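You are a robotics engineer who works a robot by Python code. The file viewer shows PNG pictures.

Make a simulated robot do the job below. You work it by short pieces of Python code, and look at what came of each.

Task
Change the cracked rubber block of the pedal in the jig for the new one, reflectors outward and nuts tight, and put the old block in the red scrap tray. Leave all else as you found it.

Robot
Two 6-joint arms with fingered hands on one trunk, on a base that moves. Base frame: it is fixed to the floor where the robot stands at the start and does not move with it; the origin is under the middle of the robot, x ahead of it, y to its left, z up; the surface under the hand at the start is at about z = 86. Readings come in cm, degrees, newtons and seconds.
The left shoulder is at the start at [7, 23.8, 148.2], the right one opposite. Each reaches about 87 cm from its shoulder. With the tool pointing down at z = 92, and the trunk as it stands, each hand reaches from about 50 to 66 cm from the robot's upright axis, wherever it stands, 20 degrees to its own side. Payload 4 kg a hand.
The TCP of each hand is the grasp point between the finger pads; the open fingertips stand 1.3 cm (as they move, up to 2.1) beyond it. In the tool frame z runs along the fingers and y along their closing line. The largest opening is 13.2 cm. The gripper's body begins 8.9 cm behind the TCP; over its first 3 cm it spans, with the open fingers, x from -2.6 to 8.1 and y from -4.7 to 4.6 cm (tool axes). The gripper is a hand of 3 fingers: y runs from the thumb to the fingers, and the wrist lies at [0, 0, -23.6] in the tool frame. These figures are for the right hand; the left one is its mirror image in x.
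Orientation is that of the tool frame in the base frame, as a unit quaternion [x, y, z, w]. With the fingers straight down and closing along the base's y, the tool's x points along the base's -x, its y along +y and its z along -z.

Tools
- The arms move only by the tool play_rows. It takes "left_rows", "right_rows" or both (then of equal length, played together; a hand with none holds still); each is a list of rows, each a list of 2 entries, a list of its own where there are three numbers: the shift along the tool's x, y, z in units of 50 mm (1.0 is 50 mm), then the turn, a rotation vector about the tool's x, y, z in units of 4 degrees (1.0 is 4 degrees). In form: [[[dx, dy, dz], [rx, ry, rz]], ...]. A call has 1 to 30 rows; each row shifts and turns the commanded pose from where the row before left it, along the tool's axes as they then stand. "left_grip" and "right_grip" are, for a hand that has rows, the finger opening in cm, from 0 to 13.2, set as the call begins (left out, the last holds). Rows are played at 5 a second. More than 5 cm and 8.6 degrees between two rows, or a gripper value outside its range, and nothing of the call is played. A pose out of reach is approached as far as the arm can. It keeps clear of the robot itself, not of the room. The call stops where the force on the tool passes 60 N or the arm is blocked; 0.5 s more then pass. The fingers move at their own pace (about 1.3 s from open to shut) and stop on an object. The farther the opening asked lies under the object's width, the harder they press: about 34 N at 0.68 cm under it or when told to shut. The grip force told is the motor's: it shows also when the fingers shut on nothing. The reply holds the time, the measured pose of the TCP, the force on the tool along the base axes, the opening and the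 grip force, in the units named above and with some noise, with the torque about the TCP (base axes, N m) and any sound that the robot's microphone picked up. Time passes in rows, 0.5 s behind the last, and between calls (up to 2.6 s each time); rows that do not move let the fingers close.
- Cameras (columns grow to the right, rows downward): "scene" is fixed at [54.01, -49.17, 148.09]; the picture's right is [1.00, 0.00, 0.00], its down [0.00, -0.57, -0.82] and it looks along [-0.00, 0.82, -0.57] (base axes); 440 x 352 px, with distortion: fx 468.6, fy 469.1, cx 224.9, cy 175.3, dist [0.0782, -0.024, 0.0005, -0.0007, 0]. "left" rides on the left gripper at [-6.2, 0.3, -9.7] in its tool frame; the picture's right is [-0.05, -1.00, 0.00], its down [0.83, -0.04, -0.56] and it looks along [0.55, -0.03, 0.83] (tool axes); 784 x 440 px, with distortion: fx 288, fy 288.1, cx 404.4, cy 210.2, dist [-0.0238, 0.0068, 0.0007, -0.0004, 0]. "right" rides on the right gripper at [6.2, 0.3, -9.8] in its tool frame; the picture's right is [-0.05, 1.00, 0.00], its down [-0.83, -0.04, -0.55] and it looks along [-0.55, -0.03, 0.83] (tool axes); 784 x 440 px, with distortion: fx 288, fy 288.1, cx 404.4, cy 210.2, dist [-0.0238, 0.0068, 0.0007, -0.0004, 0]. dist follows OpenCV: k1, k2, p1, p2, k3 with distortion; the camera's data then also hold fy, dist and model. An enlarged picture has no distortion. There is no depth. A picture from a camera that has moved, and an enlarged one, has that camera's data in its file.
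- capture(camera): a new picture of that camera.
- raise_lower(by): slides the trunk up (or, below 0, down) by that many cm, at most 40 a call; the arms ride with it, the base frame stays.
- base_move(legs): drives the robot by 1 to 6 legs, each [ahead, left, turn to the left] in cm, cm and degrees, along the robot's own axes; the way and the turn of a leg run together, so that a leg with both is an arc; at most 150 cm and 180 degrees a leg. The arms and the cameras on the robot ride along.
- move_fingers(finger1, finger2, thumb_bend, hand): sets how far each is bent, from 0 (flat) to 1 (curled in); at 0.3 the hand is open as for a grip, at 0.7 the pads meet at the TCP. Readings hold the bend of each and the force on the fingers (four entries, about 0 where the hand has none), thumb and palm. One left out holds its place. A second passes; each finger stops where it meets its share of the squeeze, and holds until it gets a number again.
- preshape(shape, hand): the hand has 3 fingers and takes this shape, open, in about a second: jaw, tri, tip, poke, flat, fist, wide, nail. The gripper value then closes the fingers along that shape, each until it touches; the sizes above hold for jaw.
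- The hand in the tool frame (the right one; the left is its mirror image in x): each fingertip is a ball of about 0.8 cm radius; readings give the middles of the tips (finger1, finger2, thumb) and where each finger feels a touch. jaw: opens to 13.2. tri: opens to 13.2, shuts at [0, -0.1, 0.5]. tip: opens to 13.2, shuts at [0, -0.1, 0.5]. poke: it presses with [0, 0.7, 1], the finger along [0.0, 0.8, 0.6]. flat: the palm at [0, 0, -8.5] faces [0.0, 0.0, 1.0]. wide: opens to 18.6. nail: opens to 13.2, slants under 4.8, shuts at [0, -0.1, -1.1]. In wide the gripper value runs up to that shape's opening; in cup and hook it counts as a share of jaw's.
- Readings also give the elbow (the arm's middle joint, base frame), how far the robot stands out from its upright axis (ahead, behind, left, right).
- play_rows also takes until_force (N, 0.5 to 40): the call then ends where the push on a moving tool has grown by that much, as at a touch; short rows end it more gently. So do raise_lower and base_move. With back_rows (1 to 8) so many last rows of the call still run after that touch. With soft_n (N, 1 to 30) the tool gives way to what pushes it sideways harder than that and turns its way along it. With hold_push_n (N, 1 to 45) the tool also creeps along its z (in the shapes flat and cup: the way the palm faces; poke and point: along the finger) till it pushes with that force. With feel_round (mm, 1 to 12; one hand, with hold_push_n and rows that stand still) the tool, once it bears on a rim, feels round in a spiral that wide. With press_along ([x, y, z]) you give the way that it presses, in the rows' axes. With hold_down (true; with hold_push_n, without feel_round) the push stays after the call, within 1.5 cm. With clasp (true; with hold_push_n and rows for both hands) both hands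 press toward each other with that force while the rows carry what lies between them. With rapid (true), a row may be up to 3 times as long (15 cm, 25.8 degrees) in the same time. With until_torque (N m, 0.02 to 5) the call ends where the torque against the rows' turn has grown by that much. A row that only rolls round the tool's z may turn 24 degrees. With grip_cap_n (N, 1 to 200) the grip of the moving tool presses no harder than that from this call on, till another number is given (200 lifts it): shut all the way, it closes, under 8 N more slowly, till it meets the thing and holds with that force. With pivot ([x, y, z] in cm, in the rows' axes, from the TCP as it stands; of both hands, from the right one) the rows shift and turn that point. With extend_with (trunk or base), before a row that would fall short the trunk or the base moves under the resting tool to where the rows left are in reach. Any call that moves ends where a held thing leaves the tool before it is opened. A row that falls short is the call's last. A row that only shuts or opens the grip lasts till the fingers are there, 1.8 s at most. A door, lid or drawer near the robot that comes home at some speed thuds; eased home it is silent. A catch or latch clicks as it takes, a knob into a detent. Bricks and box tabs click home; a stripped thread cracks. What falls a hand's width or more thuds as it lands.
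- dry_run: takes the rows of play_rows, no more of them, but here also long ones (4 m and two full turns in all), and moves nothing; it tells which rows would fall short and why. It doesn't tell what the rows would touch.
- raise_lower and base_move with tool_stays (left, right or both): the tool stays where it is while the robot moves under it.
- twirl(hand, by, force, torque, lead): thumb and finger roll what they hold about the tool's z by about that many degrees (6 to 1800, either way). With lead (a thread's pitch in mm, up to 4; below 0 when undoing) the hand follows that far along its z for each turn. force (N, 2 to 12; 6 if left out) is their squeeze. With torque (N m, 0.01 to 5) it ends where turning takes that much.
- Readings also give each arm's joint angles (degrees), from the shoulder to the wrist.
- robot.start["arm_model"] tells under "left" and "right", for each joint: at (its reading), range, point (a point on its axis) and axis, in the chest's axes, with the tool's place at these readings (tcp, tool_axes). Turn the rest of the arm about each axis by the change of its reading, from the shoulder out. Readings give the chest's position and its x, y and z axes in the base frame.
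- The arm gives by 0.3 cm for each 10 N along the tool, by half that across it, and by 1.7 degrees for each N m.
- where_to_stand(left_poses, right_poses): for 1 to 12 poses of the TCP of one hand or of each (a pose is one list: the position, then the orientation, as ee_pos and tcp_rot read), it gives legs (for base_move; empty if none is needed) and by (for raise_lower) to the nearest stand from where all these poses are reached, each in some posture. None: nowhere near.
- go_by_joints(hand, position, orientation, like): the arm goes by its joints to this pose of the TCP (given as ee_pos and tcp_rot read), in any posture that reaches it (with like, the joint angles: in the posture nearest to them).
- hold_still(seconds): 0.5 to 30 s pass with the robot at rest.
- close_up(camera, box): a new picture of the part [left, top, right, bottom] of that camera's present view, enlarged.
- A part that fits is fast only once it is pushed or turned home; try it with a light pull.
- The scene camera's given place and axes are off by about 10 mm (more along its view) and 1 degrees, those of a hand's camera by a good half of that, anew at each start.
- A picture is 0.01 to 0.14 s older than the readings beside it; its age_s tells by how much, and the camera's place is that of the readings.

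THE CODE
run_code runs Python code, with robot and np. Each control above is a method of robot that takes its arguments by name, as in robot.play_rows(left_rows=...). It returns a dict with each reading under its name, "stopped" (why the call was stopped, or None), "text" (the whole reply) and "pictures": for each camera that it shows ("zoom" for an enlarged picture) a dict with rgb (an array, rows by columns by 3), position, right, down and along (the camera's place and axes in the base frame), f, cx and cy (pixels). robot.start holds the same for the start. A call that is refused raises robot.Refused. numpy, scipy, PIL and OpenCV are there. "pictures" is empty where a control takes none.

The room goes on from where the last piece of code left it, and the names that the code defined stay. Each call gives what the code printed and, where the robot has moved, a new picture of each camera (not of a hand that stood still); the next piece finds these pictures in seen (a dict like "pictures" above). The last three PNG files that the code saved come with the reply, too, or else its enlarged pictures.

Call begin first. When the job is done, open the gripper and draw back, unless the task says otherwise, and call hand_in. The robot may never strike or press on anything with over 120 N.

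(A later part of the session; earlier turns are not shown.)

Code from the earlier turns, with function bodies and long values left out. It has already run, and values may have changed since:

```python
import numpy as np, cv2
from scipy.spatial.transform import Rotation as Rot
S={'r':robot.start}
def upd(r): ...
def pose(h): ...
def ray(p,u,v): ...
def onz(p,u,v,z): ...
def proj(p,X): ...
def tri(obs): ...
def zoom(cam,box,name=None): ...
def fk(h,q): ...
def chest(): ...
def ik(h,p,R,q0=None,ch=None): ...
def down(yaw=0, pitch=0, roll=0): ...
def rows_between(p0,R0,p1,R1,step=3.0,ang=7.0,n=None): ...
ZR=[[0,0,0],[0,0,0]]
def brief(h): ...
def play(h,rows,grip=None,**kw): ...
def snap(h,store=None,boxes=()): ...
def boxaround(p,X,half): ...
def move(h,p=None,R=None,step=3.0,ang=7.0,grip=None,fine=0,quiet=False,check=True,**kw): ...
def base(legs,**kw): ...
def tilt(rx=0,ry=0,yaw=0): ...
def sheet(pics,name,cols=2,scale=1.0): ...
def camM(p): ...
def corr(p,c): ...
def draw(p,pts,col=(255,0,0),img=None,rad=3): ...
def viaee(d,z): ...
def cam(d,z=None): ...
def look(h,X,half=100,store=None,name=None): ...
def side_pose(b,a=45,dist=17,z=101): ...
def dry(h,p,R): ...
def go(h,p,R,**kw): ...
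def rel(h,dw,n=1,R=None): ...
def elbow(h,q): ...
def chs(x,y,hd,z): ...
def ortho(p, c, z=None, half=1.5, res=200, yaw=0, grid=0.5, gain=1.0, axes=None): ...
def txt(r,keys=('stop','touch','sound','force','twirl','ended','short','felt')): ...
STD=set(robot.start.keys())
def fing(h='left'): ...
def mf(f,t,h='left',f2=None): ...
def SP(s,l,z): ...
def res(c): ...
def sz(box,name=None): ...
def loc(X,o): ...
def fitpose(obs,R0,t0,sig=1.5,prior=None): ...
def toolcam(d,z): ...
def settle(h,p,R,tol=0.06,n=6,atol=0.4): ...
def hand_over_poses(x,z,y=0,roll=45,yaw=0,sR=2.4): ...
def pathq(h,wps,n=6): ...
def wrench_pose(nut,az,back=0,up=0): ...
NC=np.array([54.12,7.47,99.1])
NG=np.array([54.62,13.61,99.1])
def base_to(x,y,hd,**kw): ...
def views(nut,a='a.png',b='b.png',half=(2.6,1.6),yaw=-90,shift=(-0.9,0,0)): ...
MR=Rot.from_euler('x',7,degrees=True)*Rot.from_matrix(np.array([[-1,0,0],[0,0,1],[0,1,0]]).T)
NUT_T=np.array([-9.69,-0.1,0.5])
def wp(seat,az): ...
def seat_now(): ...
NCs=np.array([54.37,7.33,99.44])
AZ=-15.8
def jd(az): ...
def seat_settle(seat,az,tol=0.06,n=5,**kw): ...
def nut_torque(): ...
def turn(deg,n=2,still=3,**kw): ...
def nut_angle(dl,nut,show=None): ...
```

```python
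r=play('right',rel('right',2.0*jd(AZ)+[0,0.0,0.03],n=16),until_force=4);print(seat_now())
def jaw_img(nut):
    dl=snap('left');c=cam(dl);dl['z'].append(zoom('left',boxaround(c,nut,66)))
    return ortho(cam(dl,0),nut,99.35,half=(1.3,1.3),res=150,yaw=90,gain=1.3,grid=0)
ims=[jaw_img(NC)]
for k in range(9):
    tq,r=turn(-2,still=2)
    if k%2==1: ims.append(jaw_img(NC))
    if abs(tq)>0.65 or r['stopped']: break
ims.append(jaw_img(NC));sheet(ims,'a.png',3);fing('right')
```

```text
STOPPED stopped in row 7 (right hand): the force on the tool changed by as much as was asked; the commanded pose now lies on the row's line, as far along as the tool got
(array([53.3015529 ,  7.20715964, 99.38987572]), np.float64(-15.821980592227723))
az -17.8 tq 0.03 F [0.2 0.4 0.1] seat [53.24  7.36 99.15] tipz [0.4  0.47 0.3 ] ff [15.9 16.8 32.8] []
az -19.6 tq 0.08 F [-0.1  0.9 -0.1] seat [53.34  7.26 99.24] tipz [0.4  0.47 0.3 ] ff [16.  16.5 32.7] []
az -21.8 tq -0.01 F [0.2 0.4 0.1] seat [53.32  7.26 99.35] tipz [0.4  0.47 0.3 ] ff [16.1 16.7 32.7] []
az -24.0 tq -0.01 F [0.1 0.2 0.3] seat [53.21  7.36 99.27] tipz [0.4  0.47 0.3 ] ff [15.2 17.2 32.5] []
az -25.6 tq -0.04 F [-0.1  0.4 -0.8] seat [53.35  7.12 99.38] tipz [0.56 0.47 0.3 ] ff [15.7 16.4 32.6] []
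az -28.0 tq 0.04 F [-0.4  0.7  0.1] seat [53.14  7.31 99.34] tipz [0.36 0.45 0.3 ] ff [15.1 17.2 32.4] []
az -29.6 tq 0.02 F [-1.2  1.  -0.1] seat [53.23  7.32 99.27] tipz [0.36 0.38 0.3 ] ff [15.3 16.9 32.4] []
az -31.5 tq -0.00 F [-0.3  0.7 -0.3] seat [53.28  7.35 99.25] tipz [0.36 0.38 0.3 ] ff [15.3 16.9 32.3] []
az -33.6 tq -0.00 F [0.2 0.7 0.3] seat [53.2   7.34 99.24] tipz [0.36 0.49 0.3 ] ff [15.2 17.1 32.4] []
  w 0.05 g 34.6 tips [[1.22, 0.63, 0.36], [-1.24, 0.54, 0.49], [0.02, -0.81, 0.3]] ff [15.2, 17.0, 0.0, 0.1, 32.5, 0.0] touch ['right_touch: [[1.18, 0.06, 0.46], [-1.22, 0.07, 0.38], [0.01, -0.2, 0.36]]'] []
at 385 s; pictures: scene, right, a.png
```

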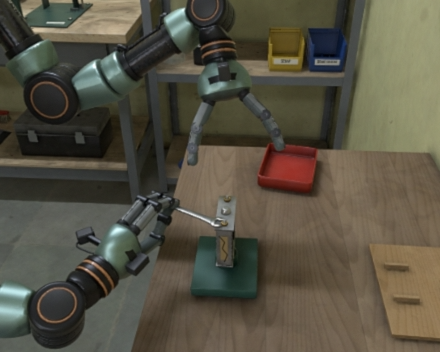

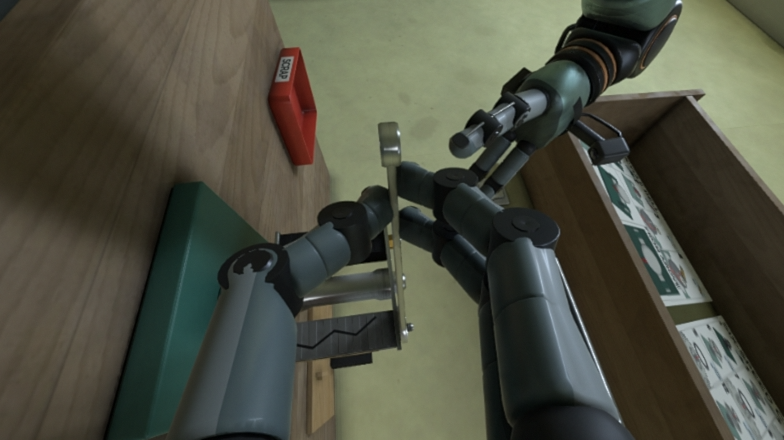

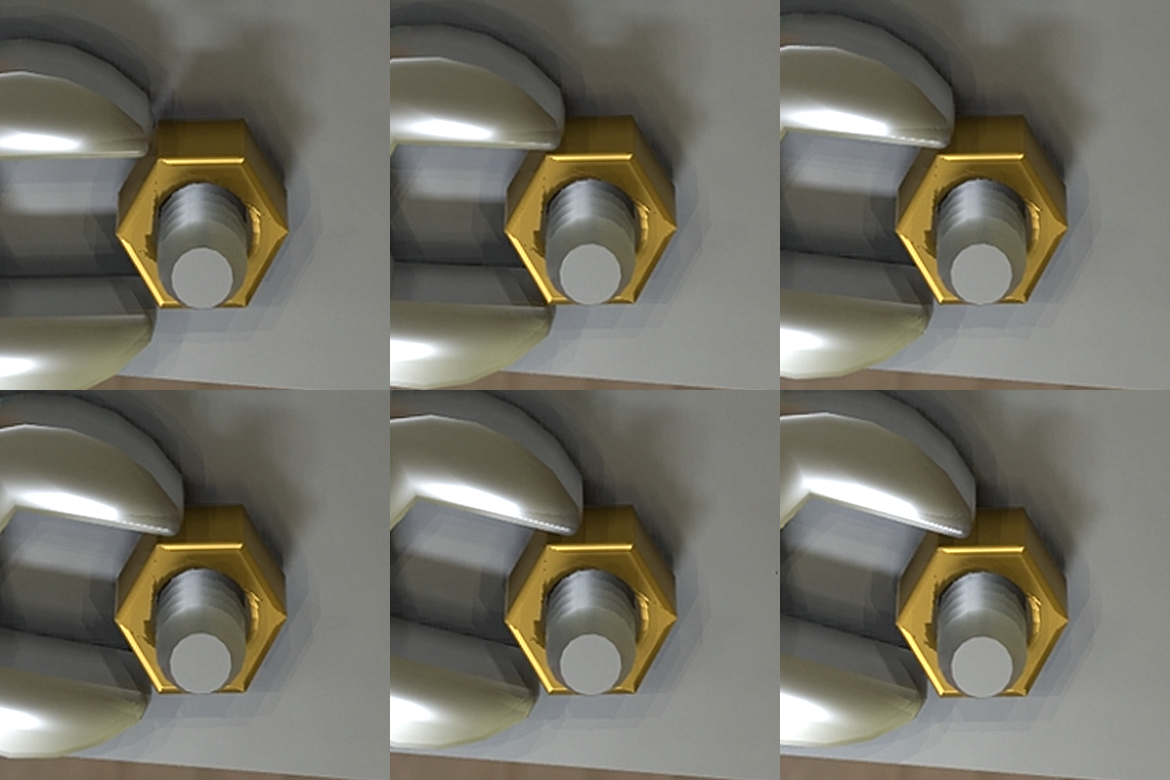

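```python
def lat(az): return Rot.from_euler('z',az+15,degrees=True).apply([0,1,0])
def engage(seat,az,nut,show=True):
    st,a=seat_now()
    go('right',*wp(st-0.3*jd(a)+[0,0,0.0],a),quiet=True)
    st,a=seat_now()
    go('right',*wp(np.r_[st[:2],seat[2]+0.85],a),quiet=True,step=0.5)
    go('right',*wp(np.r_[st[:2],seat[2]+0.85],az),quiet=True,ang=3)
    seat_settle(seat-0.2*jd(az)+[0,0,0.8],az,0.07)
    ims=[jaw_img(nut)]
    st,a=seat_now()
    r=play('right',rel('right',[0,0,seat[2]-0.15-st[2]],n=5)+[ZR],until_force=5)
    rows=[]
    p,R=pose('right');L=R.inv().apply(lat(az))/5
    for dv_,n in ((0.2,5),(-0.4,10),(0.2,5)): rows+=[[(L*dv_/n).tolist(),[0,0,0]]]*n
    r=play('right',rows+[ZR]);ims.append(jaw_img(nut))
    r=play('right',rel('right',0.5*jd(az),n=6),until_force=4);ims.append(jaw_img(nut))
    print(seat_now(),S['r']['right_finger forces'])
    dr=zoom('right',[345,290,475,378]);im2=np.ascontiguousarray(np.rot90(dr['rgb'],1))[200:590]
    if show: sheet(ims+[im2],'a.png',4)
NCs=np.array([54.3,7.33,99.28])
engage(NCs,-15.5,NC)
```

```text
seat [ 54.07   7.09 100.18] -15.5 F [-0.1, 0.7, 0.0]
(array([54.58913842,  7.17213853, 99.00860297]), np.float64(-15.065427791071874)) [14.9, 18.5, 0.0, 0.0, 32.5, 0.0]
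at 401 s; pictures: scene, right, a.png
```

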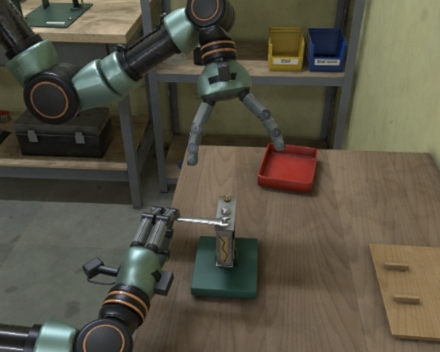

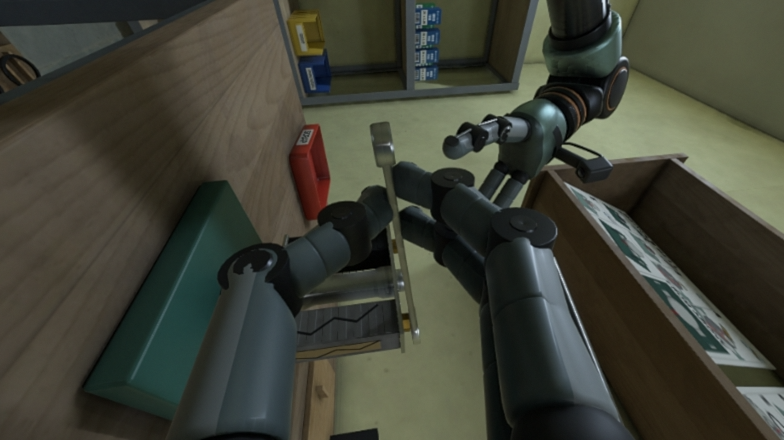

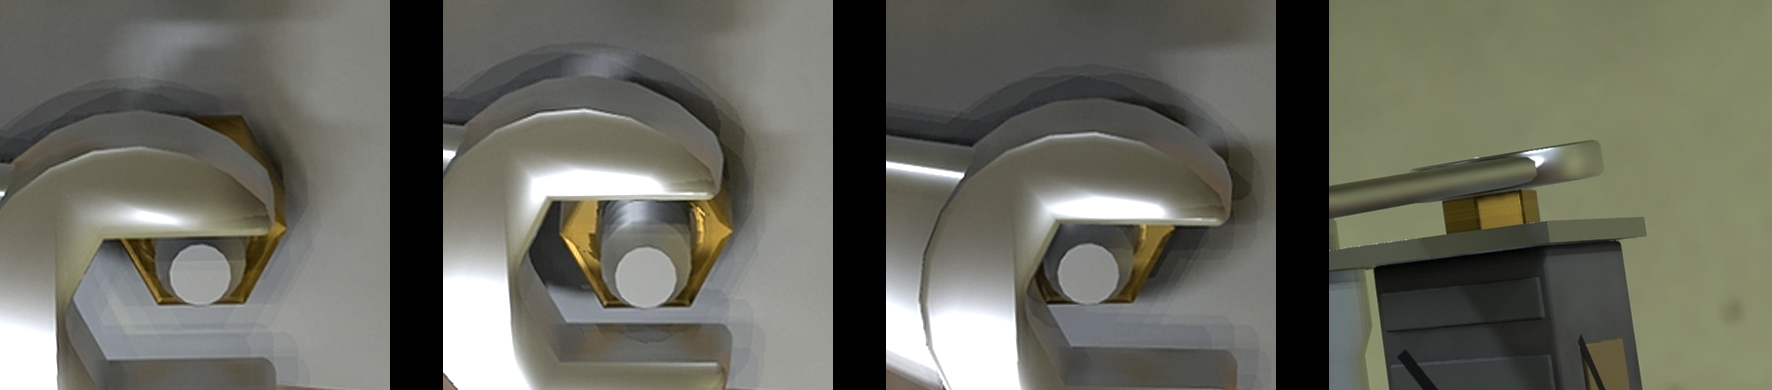

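```python
def side_img():
    dr=zoom('right',[345,290,475,378]);return np.ascontiguousarray(np.rot90(dr['rgb'],1))[200:590]
def engage(seat,az,nut,bias=0.18,name='a.png'):
    j=jd(az);L=lat(az)
    seat_settle(seat-1.55*j+bias*L+[0,0,0.3],az,0.1,3)
    seat_settle(seat-1.55*j+bias*L,az,0.08,4)
    ims=[jaw_img(nut)]
    for k in range(3):
        st,a=seat_now();rem=(seat-st)@j
        if k and rem<0.25: break
        if k:
            play('right',rel('right',-0.2*j+0.12*L,n=2)+[ZR]);rem+=0.2
        r=play('right',rel('right',(rem+0.35)*j,n=int(np.ceil((rem+0.35)/0.12))),until_force=5)
        print('rem',((seat-seat_now()[0])@j).round(2),'lat',((seat_now()[0]-seat)@L).round(2))
    ims+=[jaw_img(nut),side_img()]
    if name: sheet(ims,name,3)
    return (seat-seat_now()[0])@j<0.25
r=play('right',rel('right',[0,0,0.9],n=3))
r=play('right',rel('right',-2.0*jd(-15),n=5))
print(engage(NCs+[0,0,0.03],-15.5,NC))
```

```text
seat [52.78  7.43 99.52] -15.0 F [-0.3, -0.3, -0.3]
seat [52.74  7.43 99.35] -15.0 F [-0.3, 0.0, 0.2]
rem -0.3 lat 0.15
True
at 411 s; pictures: scene, right, a.png
```

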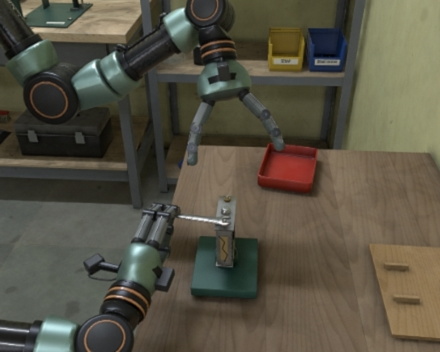

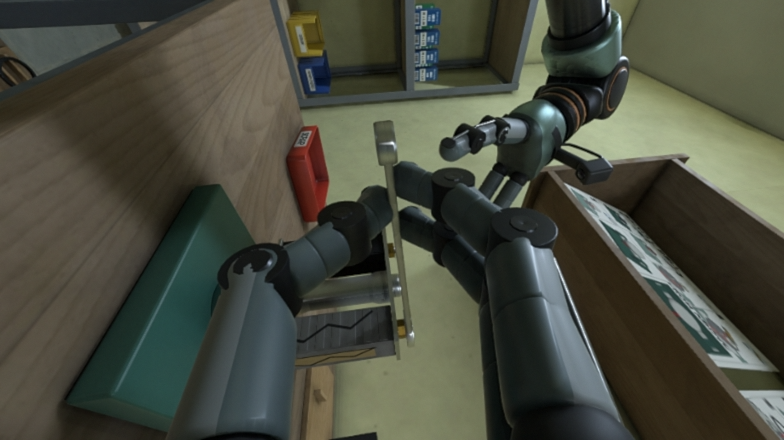

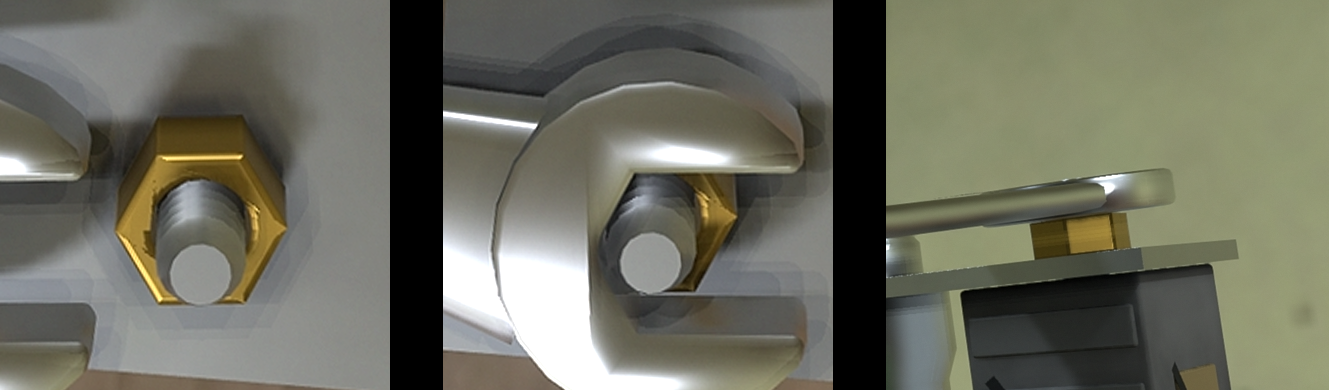

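```python
MR0=MR;NUT_T0=NUT_T.copy()
def set_inhand(top,right=287):
    global MR,NUT_T
    pit=(206-top)/77/9.7; yaw=(right-287)/77/9.7/0.7
    # rotation of the spanner in the tool frame, about the pinch point
    Rt=MR0.inv()*Rot.from_rotvec([0,-pit,-yaw])*MR0
    g=np.array([0,-0.1,0.38]);NUT_T=g+Rt.apply(NUT_T0-g)
    MR=MR0*Rt.inv();print('pitch',np.degrees(pit).round(1),'yaw',np.degrees(yaw).round(1),NUT_T.round(2))
set_inhand(170)
r=play('right',rel('right',-2.0*jd(-15),n=5));print(seat_now())
seat_settle(NCs-1.6*jd(-15.5)+0.15*lat(-15.5)+[0,0,0.12],-15.5,0.08,4)
sheet([jaw_img(NC),side_img()],'a.png')
```

```text
pitch 2.8 yaw 0.0 [-9.68  0.36  0.56]
(array([52.67837182,  7.38915166, 99.67814167]), np.float64(-15.04181406486942))
seat [52.67  7.51 99.37] -15.5 F [-0.1, -0.6, -0.6]
at 416 s; pictures: scene, right, a.png
```

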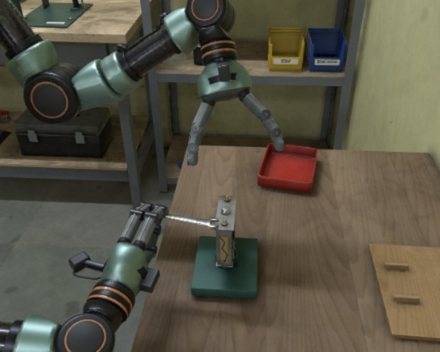

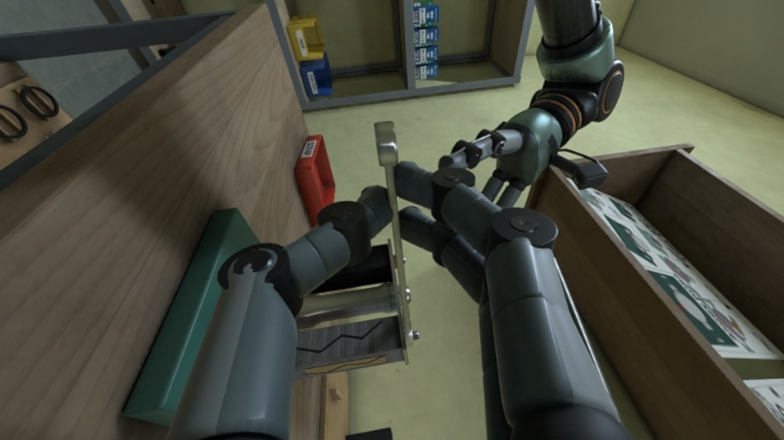

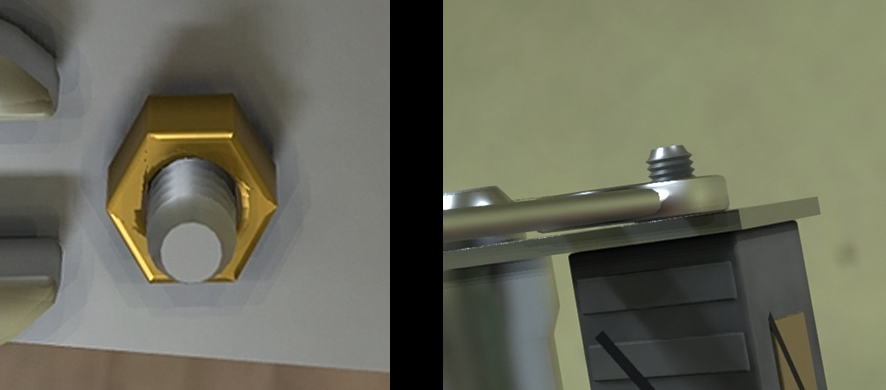

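```python
j=jd(-15.5)
r=play('right',rel('right',2.0*j,n=16),until_force=5);st,a=seat_now();print(st,a)
ims=[jaw_img(NC),side_img()]
if (NCs-st)@j<0.25:
    for k in range(9):
        tq,r=turn(-2,still=2)
        if k%3==2: ims.append(jaw_img(NC))
        if abs(tq)>0.65 or r['stopped']: break
    ims.append(jaw_img(NC))
sheet(ims,'a.png',3);fing('right')
```

```text
STOPPED stopped in row 16 (right hand): the force on the tool changed by as much as was asked; the commanded pose now lies on the row's line, as far along as the tool got
[54.45173812  7.41411136 99.52033633] -15.481782492921358
az -17.8 tq -0.03 F [-3.   0.5 -0.1] seat [54.41  7.37 99.52] tipz [0.57 0.53 0.3 ] ff [16.8 15.9 33.2] []
az -19.5 tq -0.07 F [-3.5  0.2 -0.2] seat [54.32  7.42 99.49] tipz [0.57 0.53 0.3 ] ff [16.5 16.3 33.2] []
az -22.1 tq -0.03 F [-2.7  0.5 -0.9] seat [54.27  7.4  99.41] tipz [0.57 0.53 0.3 ] ff [16.4 16.5 33.3] []
az -23.7 tq -0.07 F [-3.8  0.2 -0.3] seat [54.25  7.43 99.41] tipz [0.57 0.53 0.3 ] ff [16.1 16.7 33.1] []
az -25.7 tq -0.14 F [-2.8  0.1 -0.6] seat [54.24  7.29 99.42] tipz [0.57 0.53 0.3 ] ff [16.3 16.4 33.2] []
az -27.5 tq 0.00 F [-2.4  0.7 -0.3] seat [54.36  7.43 99.34] tipz [0.57 0.53 0.3 ] ff [16.2 16.7 33.1] []
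az -29.8 tq -0.10 F [-2.7  0.1 -0.2] seat [54.38  7.62 99.43] tipz [0.57 0.53 0.3 ] ff [16.3 16.5 33.2] []
az -31.7 tq -0.14 F [-1.8 -0.5 -0.3] seat [54.29  7.44 99.43] tipz [0.57 0.53 0.3 ] ff [16.5 16.4 33.2] []
az -33.5 tq -0.04 F [ 0.1 -0.8 -0.7] seat [54.31  7.42 99.34] tipz [0.57 0.53 0.3 ] ff [16.2 16.7 33.2] []
  w 0.03 g 34.3 tips [[1.19, 0.58, 0.57], [-1.23, 0.6, 0.53], [0.02, -0.81, 0.3]] ff [16.3, 16.7, 0.0, 0.0, 33.3, 0.1] touch ['right_touch: [[1.1, 0.06, 0.41], [-1.22, 0.18, 0.32], [0.0, -0.3, 0.47]]'] []
at 430 s; pictures: scene, right, a.png
```

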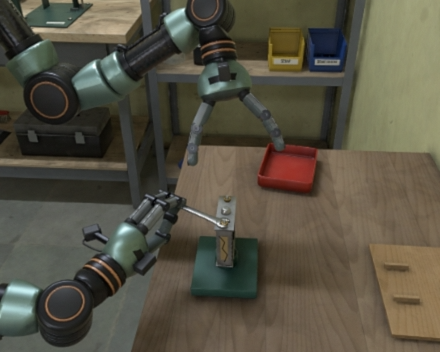

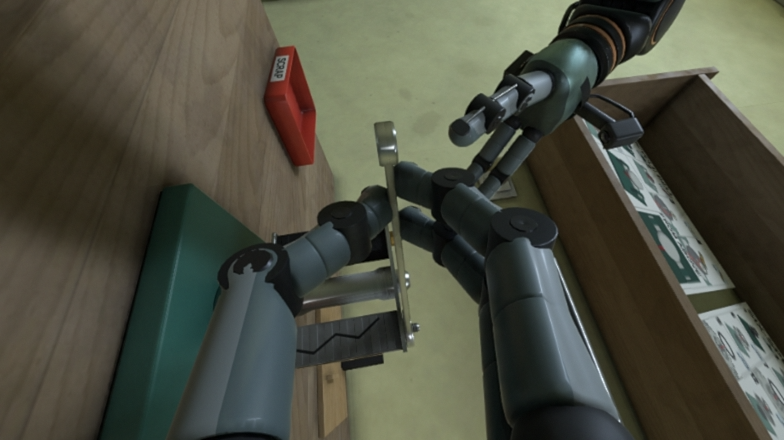

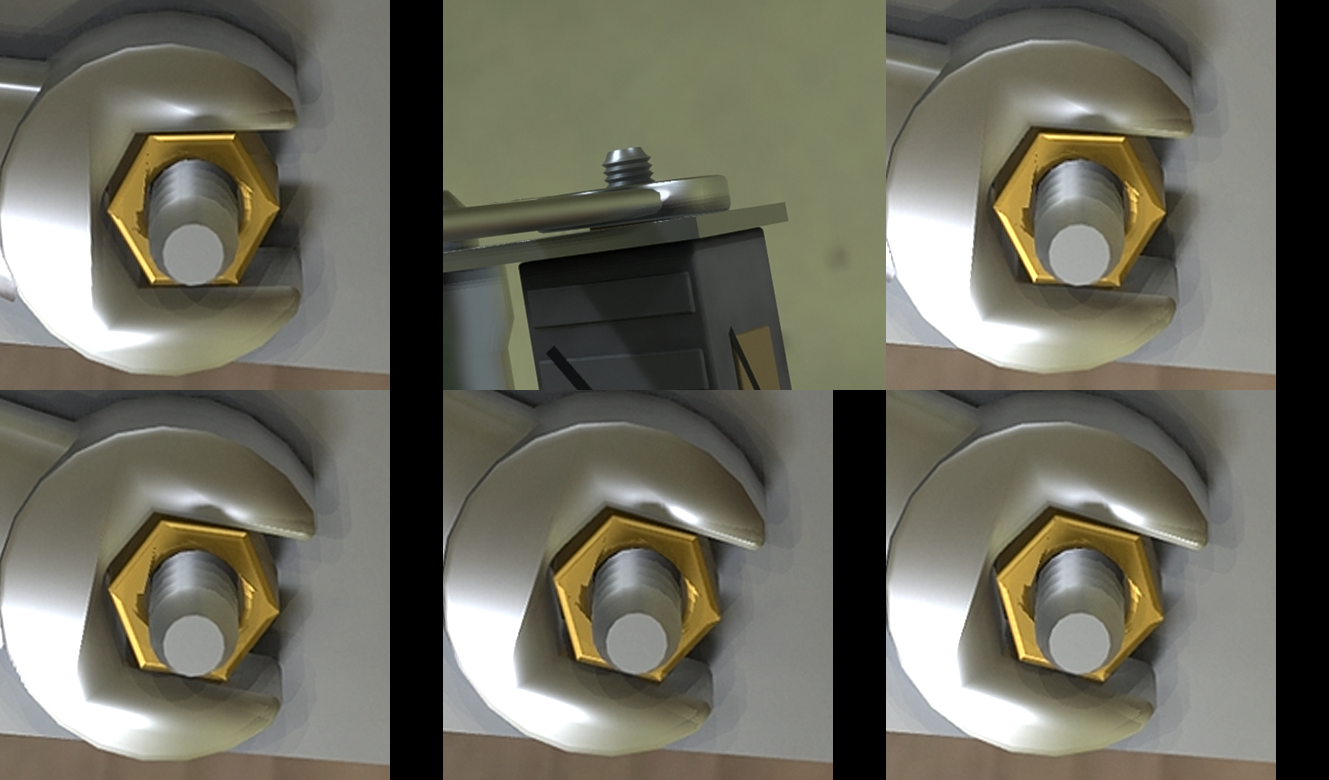

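```python
tq,r=turn(-5,n=4,still=0,until_force=2)
tq,r=turn(0.01,n=1,still=4)
tq,r=turn(-5,n=4,still=0,until_force=2)
r=upd(robot.hold_still(seconds=2));print(nut_torque(),r['right_joint angles'])
sheet([jaw_img(NC),side_img()],'a.png')
```

```text
az -38.6 tq -0.13 F [-0.8 -1.2  0. ] seat [54.26  7.3  99.48] tipz [0.57 0.53 0.3 ] ff [16.6 16.1 33. ] []
az -38.6 tq -0.11 F [-2.  -0.1 -0.2] seat [54.29  7.31 99.49] tipz [0.57 0.53 0.3 ] ff [16.6 16.1 33. ] []
az -39.8 tq -0.00 F [-0.1 -0.2 -0.5] seat [54.35  7.54 99.48] tipz [0.57 0.53 0.3 ] ff [16.5 16.2 33. ] []
(np.float64(-0.06386439707318402), array([-0.76, -0.64, -0.27])) [-19.0, -9.7, 0.0, 94.1, 100.7, -54.4, -111.5]
at 436 s; pictures: scene, right, a.png
```

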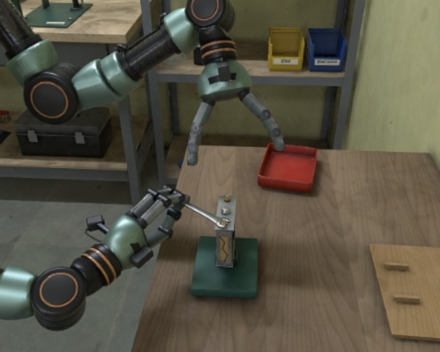

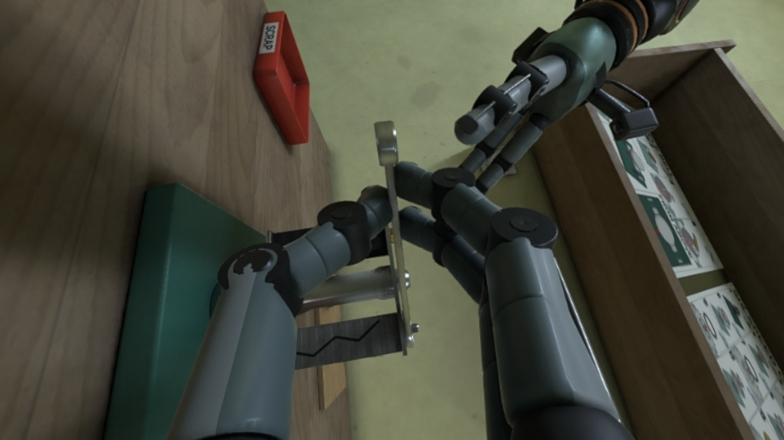

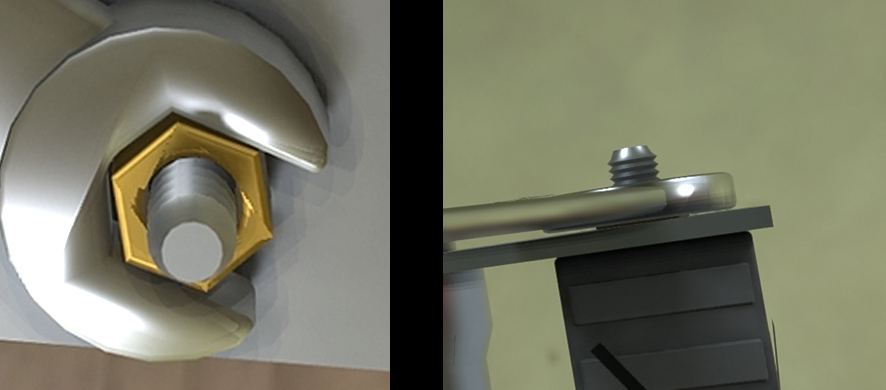

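```python
for k in range(9):
    tq,r=turn(6,n=3,still=4,until_force=6)
    if r['stopped'] or seat_now()[1]>12: break
print(r['right_joint angles'])
sheet([jaw_img(NC),side_img()],'a.png')
```

```text
az -34.0 tq 0.04 F [-1.1  0.8 -0.2] seat [54.33  7.49 99.37] tipz [0.57 0.53 0.3 ] ff [16.2 16.4 32.9] []
az -27.9 tq 0.04 F [-1.7  1.3 -0.1] seat [54.34  7.41 99.36] tipz [0.57 0.53 0.3 ] ff [16.4 16.3 32.8] []
az -21.9 tq 0.03 F [-1.6  1.   0.3] seat [54.38  7.5  99.47] tipz [0.57 0.53 0.3 ] ff [16.1 16.8 32.7] []
az -15.8 tq 0.05 F [-1.6  1.1 -0.4] seat [54.29  7.48 99.39] tipz [0.57 0.53 0.3 ] ff [16.6 16.  32.9] []
az -10.0 tq 0.05 F [-3.5  1.1 -0.2] seat [54.34  7.58 99.38] tipz [0.57 0.39 0.3 ] ff [16.6 16.2 32.8] []
az -3.9 tq 0.06 F [-4.2  0.7 -0.1] seat [54.36  7.5  99.45] tipz [0.57 0.51 0.3 ] ff [16.2 16.5 32.8] []
az 2.1 tq 0.08 F [-2.8  0.5 -0.4] seat [54.39  7.49 99.32] tipz [0.57 0.51 0.3 ] ff [16.4 16.2 32.8] []
az 8.1 tq 0.05 F [-0.8  0.4 -1. ] seat [54.33  7.44 99.55] tipz [0.57 0.51 0.3 ] ff [17.3 15.3 33.2] []
az 14.1 tq 0.03 F [ 0.9  0.7 -0.3] seat [54.25  7.52 99.48] tipz [0.4  0.51 0.3 ] ff [17.  15.5 33. ] []
[17.4, 8.8, 0.0, 54.4, 100.0, -109.9, -103.8]
at 451 s; pictures: scene, right, a.png
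```

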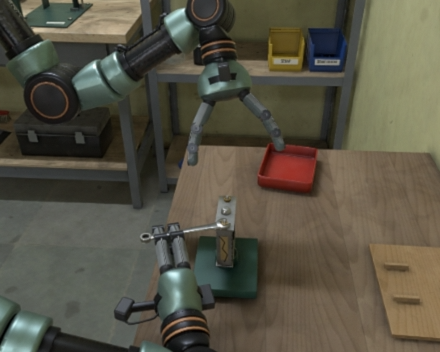

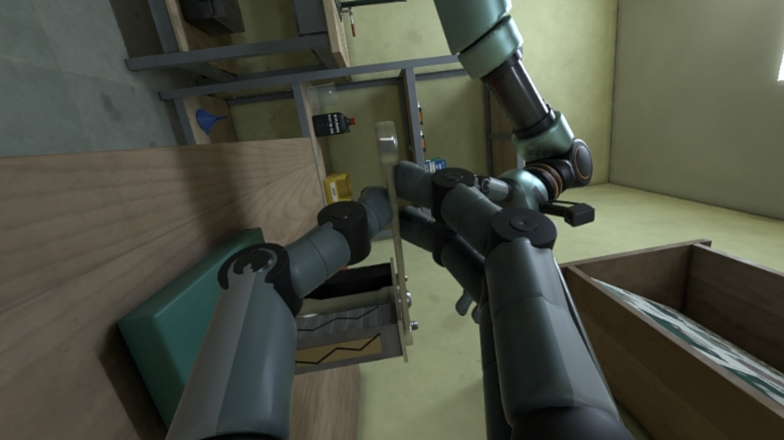

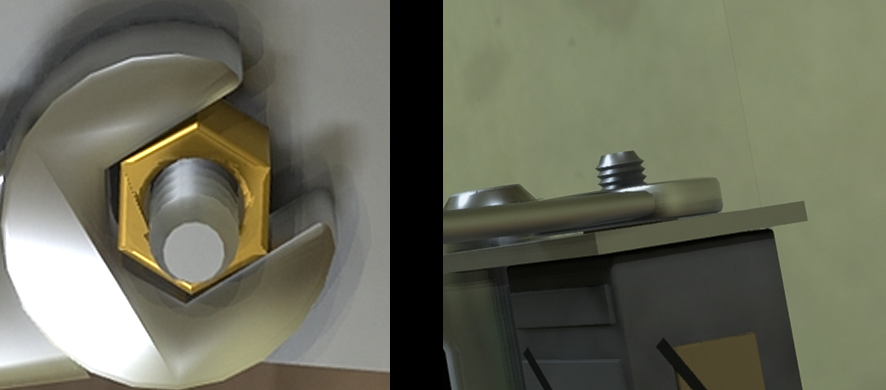

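```python
tq,r=turn(-2,n=1,still=0)
st,a=seat_now()
r=play('right',rel('right',-2.6*jd(a)+[0,0,0.2],n=7));print(seat_now())
NCs=np.array([54.33,7.42,99.38]);NGs=NCs+[0.5,6.14,0]
go('right',*wp(NGs-3*jd(-15.5)+[0,0,0.5],-15.5),step=1.5,ang=4)
seat_settle(NGs-1.6*jd(-15.5)+0.1*lat(-15.5)+[0,0,0.3],-15.5,0.1,3)
seat_settle(NGs-1.6*jd(-15.5)+0.1*lat(-15.5),-15.5,0.08,4)
sheet([jaw_img(NG+[-0.4,0,0]),side_img()],'a.png')
```

```text
az 12.0 tq 0.07 F [-0.1  0.8 -0.7] seat [54.18  7.38 99.45] tipz [0.4  0.51 0.3 ] ff [17.  15.4 32.9] []
(array([52.121844  ,  6.29476447, 99.51311236]), np.float64(11.958383405099188))
right p [ 42.05  15.8  100.07] z [0.27  0.955 0.121] y [ 0.008 -0.128  0.992] F [-0.7, -0.4, -0.2] T [-0.03, 0.01, 0.0] w 0.03 g 34.7 q [-11.9, -5.4, 0.0, 90.1, 95.0, -75.9, -101.6] stop None
seat [53.24 13.6  99.67] -15.3 F [-0.4, 1.1, 0.0]
seat [53.36 13.62 99.39] -15.2 F [0.0, 0.1, -1.3]
at 459 s; pictures: scene, right, a.png
```

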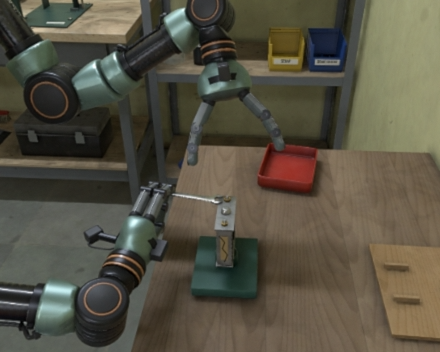

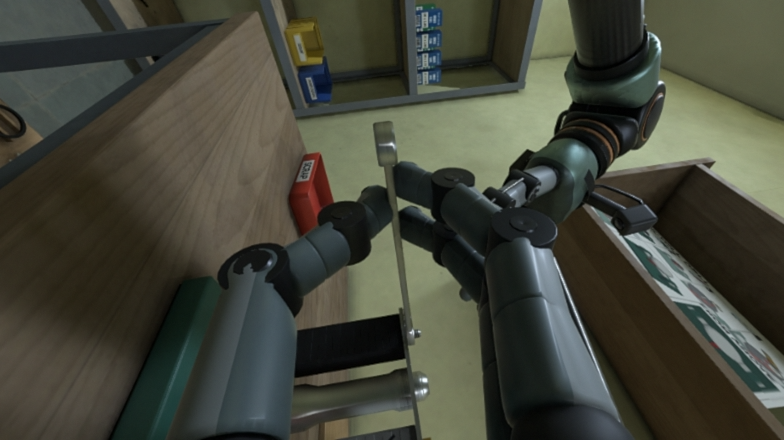

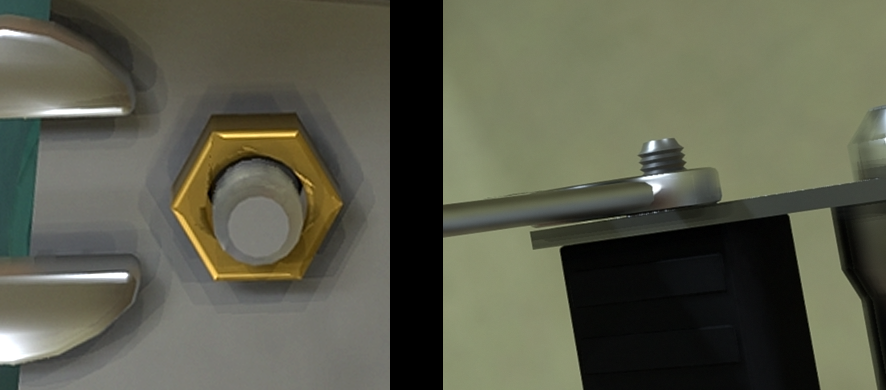

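```python
j=jd(-15.3)
r=play('right',rel('right',1.9*j,n=16),until_force=5);st,a=seat_now();print(st,a)
ims=[jaw_img(NG),side_img()]
if (NGs-st)@j<0.25:
    for k in range(8):
        tq,r=turn(2,n=4,still=0,until_force=2)
        if abs(tq)>1.5: break
    ims.append(jaw_img(NG))
sheet(ims,'a.png',3);fing('right')
```

```text
[54.9129303  13.73543108 99.18089203] -15.171676770683696
az -13.6 tq -0.01 F [-5.3  1.   0.2] seat [54.84 13.68 99.27] tipz [0.36 0.52 0.3 ] ff [16.  16.7 32.2] []
az -11.5 tq 0.14 F [-6.4  2.2  0.8] seat [54.91 13.62 99.26] tipz [0.36 0.52 0.3 ] ff [16.  16.5 32.2] []
az -9.3 tq 0.04 F [-4.   0.9  0.4] seat [54.93 13.62 99.27] tipz [0.36 0.49 0.3 ] ff [16.  16.6 32.4] []
STOPPED stopped in row 2 (right hand): the force on the tool changed by as much as was asked; the commanded pose now lies on the row's line, as far along as the tool got
az -9.3 tq 0.01 F [-2.7 -0.1  0.4] seat [54.93 13.65 99.31] tipz [0.36 0.49 0.3 ] ff [16.2 16.3 32.4] ["stopped in row 2 (right hand): the force on the tool changed by as much as was asked; the commanded pose now lies on the row's line, as far along as the tool got"]
STOPPED stopped in row 2 (right hand): the force on the tool changed by as much as was asked; the commanded pose now lies on the row's line, as far along as the tool got
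az -8.4 tq -0.03 F [-3.6 -0.1 -0.4] seat [54.95 13.73 99.27] tipz [0.36 0.49 0.3 ] ff [16.  16.7 32.4] ["stopped in row 2 (right hand): the force on the tool changed by as much as was asked; the commanded pose now lies on the row's line, as far along as the tool got"]
STOPPED stopped in row 2 (right hand): the force on the tool changed by as much as was asked; the commanded pose now lies on the row's line, as far along as the tool got
az -8.0 tq 0.04 F [-2.6  0.3  0.1] seat [54.85 13.74 99.2 ] tipz [0.36 0.49 0.3 ] ff [15.9 16.9 32.5] ["stopped in row 2 (right hand): the force on the tool changed by as much as was asked; the commanded pose now lies on the row's line, as far along as the tool got"]
STOPPED stopped in row 2 (right hand): the force on the tool changed by as much as was asked; the commanded pose now lies on the row's line, as far along as the tool got
az -7.6 tq 0.05 F [-2.8  0.1  1.1] seat [54.88 13.85 99.16] tipz [0.36 0.48 0.3 ] ff [15.6 17.2 32.1] ["stopped in row 2 (right hand): the force on the tool changed by as much as was asked; the commanded pose now lies on the row's line, as far along as the tool got"]
STOPPED stopped in row 2 (right hand): the force on the tool changed by as much as was asked; the commanded pose now lies on the row's line, as far along as the tool got
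az -6.9 tq 0.17 F [-3.6  1.5  0.4] seat [54.89 13.9  99.19] tipz [0.36 0.41 0.3 ] ff [15.8 17.1 32.4] ["stopped in row 2 (right hand): the force on the tool changed by as much as was asked; the commanded pose now lies on the row's line, as far along as the tool got"]
  w 0.01 g 34.0 tips [[1.16, 0.54, 0.36], [-1.23, 0.62, 0.41], [0.02, -0.81, 0.3]] ff [15.9, 16.8, 0.1, 0.0, 32.4, 0.0] touch ['right_touch: [[1.05, 0.12, 0.4], [-1.17, 0.19, 0.34], [-0.09, -0.15, 0.46]]'] []
at 471 s; pictures: scene, right, a.png
```

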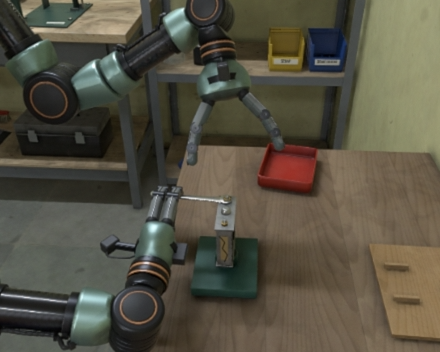

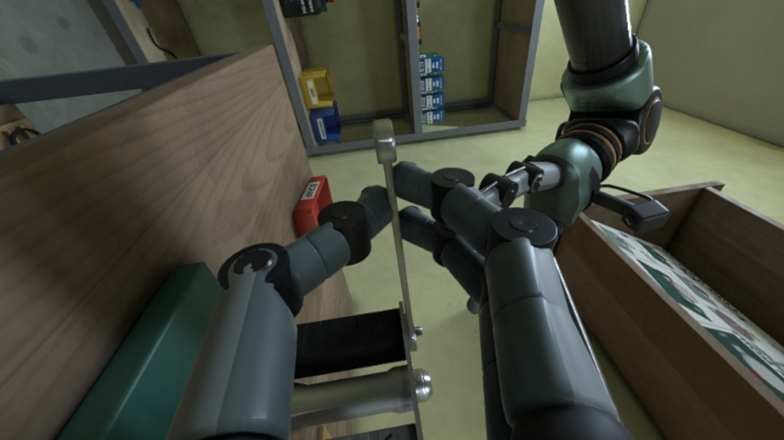

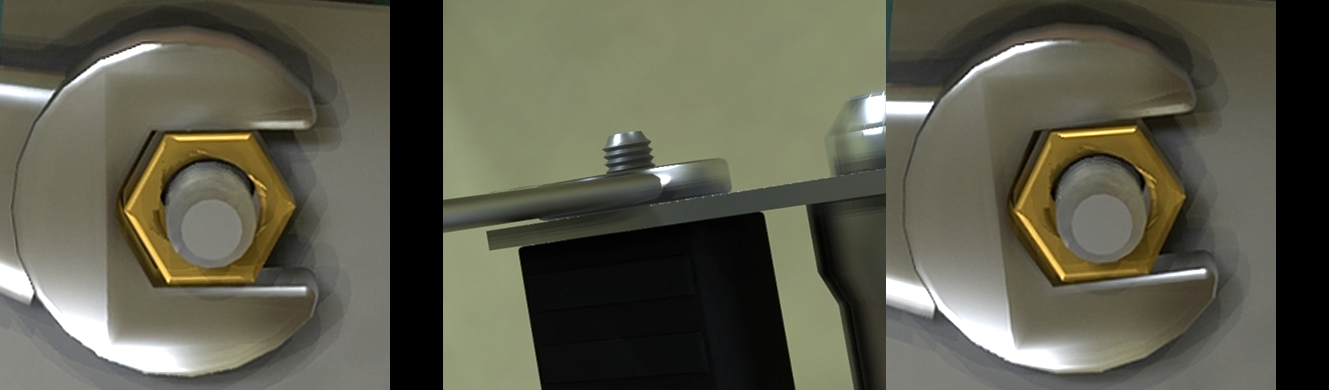

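```python
st,a=seat_now()
r=play('right',rel('right',-0.1*jd(a),n=1)+[ZR])
for lim in (0.3,0.15,0.15,0.3):
    print(lim);tq,r=turn(6,n=4,still=0,until_torque=lim)
print(r['right_joint angles'])
sheet([jaw_img(NG),side_img()],'a.png')
```

```text
0.3
az -0.7 tq 0.09 F [-5.   0.3  0.5] seat [54.91 13.8  99.32] tipz [0.36 0.41 0.3 ] ff [15.9 16.9 32.3] []
0.15
az 5.1 tq 0.11 F [-3.4  0.2  1.2] seat [54.85 13.87 99.34] tipz [0.36 0.41 0.3 ] ff [15.9 16.7 32.3] []
0.15
az 11.4 tq -0.04 F [-5.1 -1.6  0.7] seat [54.69 13.84 99.24] tipz [0.36 0.51 0.3 ] ff [15.6 17.2 32.2] []
0.3
az 17.4 tq 0.03 F [-5.6 -1.4  0.6] seat [54.94 13.82 99.4 ] tipz [0.36 0.44 0.3 ] ff [15.8 16.9 32.3] []
[22.0, 1.9, 0.0, 48.3, 92.6, -109.3, -105.9]
at 477 s; pictures: scene, right, a.png
```

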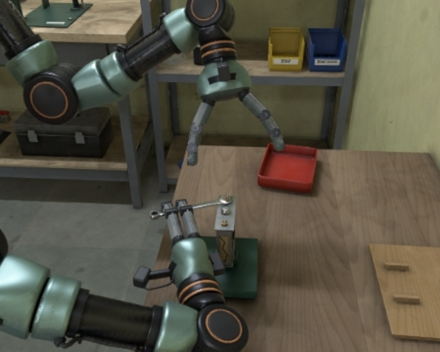

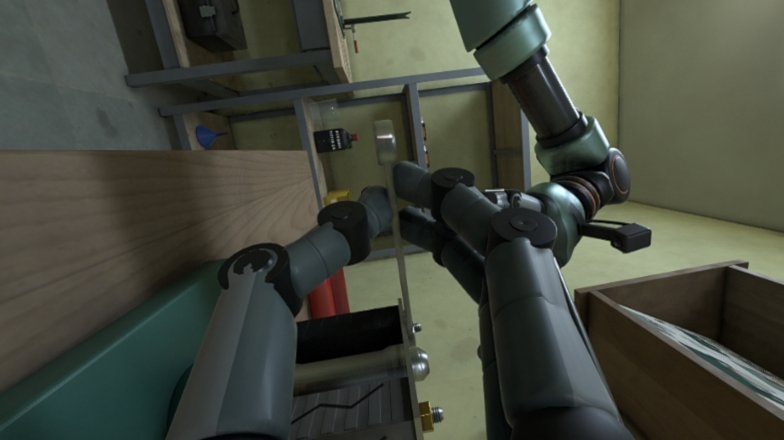

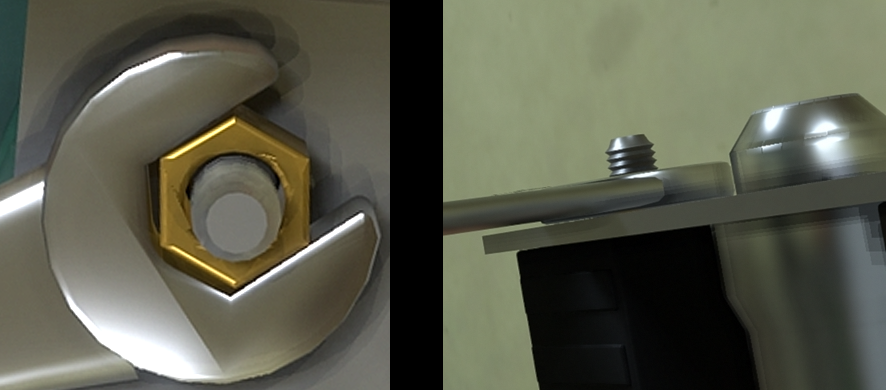

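```python
tq,r=turn(-2,n=1,still=0)
st,a=seat_now()
r=play('right',rel('right',-2.6*jd(a)+[0,0,0.2],n=7));print(seat_now())
p,R=pose('right');go('right',p+[-1,0,7],R,step=2)
go('right',[46,16,107],Rot.from_euler('z',8,degrees=True)*MR,step=2,ang=4)
go('left',[58,31,110],tilt(0,-15,-90))
r=upd(robot.raise_lower(by=8));print(r['chest position'])
base_to(-2,-10,0);brief('left');brief('right');fing('right')
```

```text
az 15.5 tq 0.05 F [-4.1 -1.1  0.1] seat [54.88 13.77 99.33] tipz [0.36 0.44 0.3 ] ff [15.7 17.1 32.4] []
(array([52.68946774, 12.54825999, 99.33807414]), np.float64(15.309706652813086))
right p [ 42.57   9.61 106.61] z [-0.258  0.959  0.119] y [ 0.078 -0.102  0.992] F [0.4, 0.2, -1.6] T [0.02, -0.02, -0.03] w 0.02 g 34.0 q [8.8, 4.2, 0.0, 80.1, 101.0, -105.4, -86.5] stop None
right p [ 45.83  15.99 107.02] z [-0.132  0.983  0.128] y [ 0.065 -0.12   0.991] F [0.4, -0.5, -0.4] T [0.04, 0.04, 0.06] w 0.02 g 34.3 q [9.3, -3.8, 0.0, 79.9, 93.4, -96.5, -87.4] stop None
left hand would fall short: row 3, 4, 5 (row 3: joint 5 at its end (1 is at the shoulder); short by 2.4 cm and 7.0 degrees; no clear posture reaches the last pose from here; it does with the base -10.0 cm ahead and 0.0 to the left; it does with the tool turned by [-10.0, -11.0, -3.0] degrees about the base axes; with extend_with the robot looks for a place from which the rows are in reach)
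Traceback (most recent call last):
  File "code95", line 7, in <module>
    go('left',[58,31,110],tilt(0,-15,-90))
    ~~^^^^^^^^^^^^^^^^^^^^^^^^^^^^^^^^^^^^
  File "code19", line 11, in go
    if not dry(h,p,R): raise RuntimeError('dry run failed')
                       ^^^^^^^^^^^^^^^^^^^^^^^^^^^^^^^^^^^^
RuntimeError: dry run failed
at 482 s; pictures: scene, right
```

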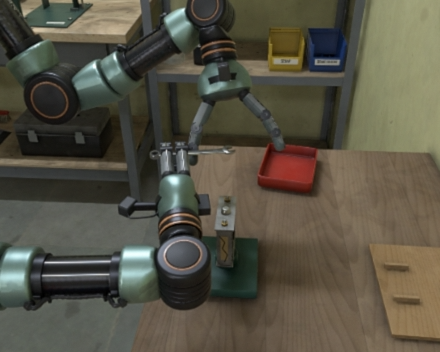

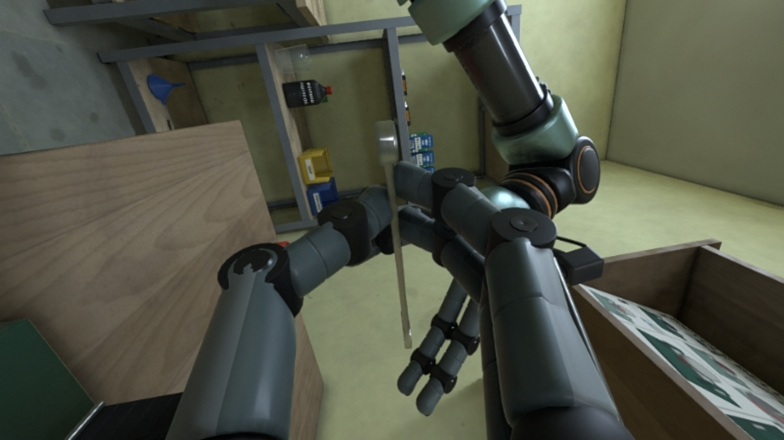

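```python
p,R=pose('left')
go('left',p+[2,8,0],R,step=2)
go('left',[60,34,104],tilt(0,-15,-90))
r=upd(robot.raise_lower(by=9));print(r['chest position'],r['trunk travel left (down, up)'])
base_to(-2,-10,0);brief('left');brief('right');fing('right')
```

```text
left p [ 58.24  26.57 105.82] z [ 0.163 -0.571 -0.805] y [0.985 0.053 0.162] F [-0.8, -0.2, 0.4] T [-0.01, 0.01, -0.02] w 13.15 g 0.0 q [26.4, 4.4, 0.0, 94.9, 41.1, -106.1, 15.3] stop None
left p [ 60.06  33.85 104.1 ] z [ 0.258 -0.003 -0.966] y [ 0.966 -0.002  0.258] F [-0.4, -0.7, 0.3] T [0.0, -0.01, 0.01] w 13.15 g 0.2 q [27.3, -6.4, 0.0, 97.4, -6.4, -109.7, -1.3] stop None
[2.5, 13.38, 147.33] [-92.1, 1.9]
base [-2.1, -10.66, 0.2] None [-1.45, -10.67, 147.24]
left p [ 56.27   9.97 113.1 ] z [ 0.261 -0.004 -0.965] y [ 0.965 -0.005  0.261] F [-0.4, -0.3, 0.2] T [-0.03, 0.03, -0.02] w 13.15 g 0.1 q [27.4, -6.6, 0.0, 97.6, -6.6, -109.9, -1.4] stop None
right p [ 42.12  -8.07 115.9 ] z [-0.129  0.983  0.128] y [ 0.065 -0.12   0.991] F [0.0, -0.6, -0.6] T [0.01, 0.02, 0.02] w 0.02 g 33.9 q [9.2, -3.9, 0.0, 80.5, 93.5, -96.5, -86.9] stop None
  w 0.02 g 33.9 tips [[1.14, 0.56, 0.41], [-1.21, 0.65, 0.53], [0.02, -0.81, 0.3]] ff [16.7, 15.6, 0.0, 0.1, 32.7, 0.0] touch ['right_touch: [[1.09, 0.11, 0.4], [-1.18, 0.1, 0.45], [0.0, -0.25, 0.41]]'] []
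at 491 s; pictures: scene, right, left
```

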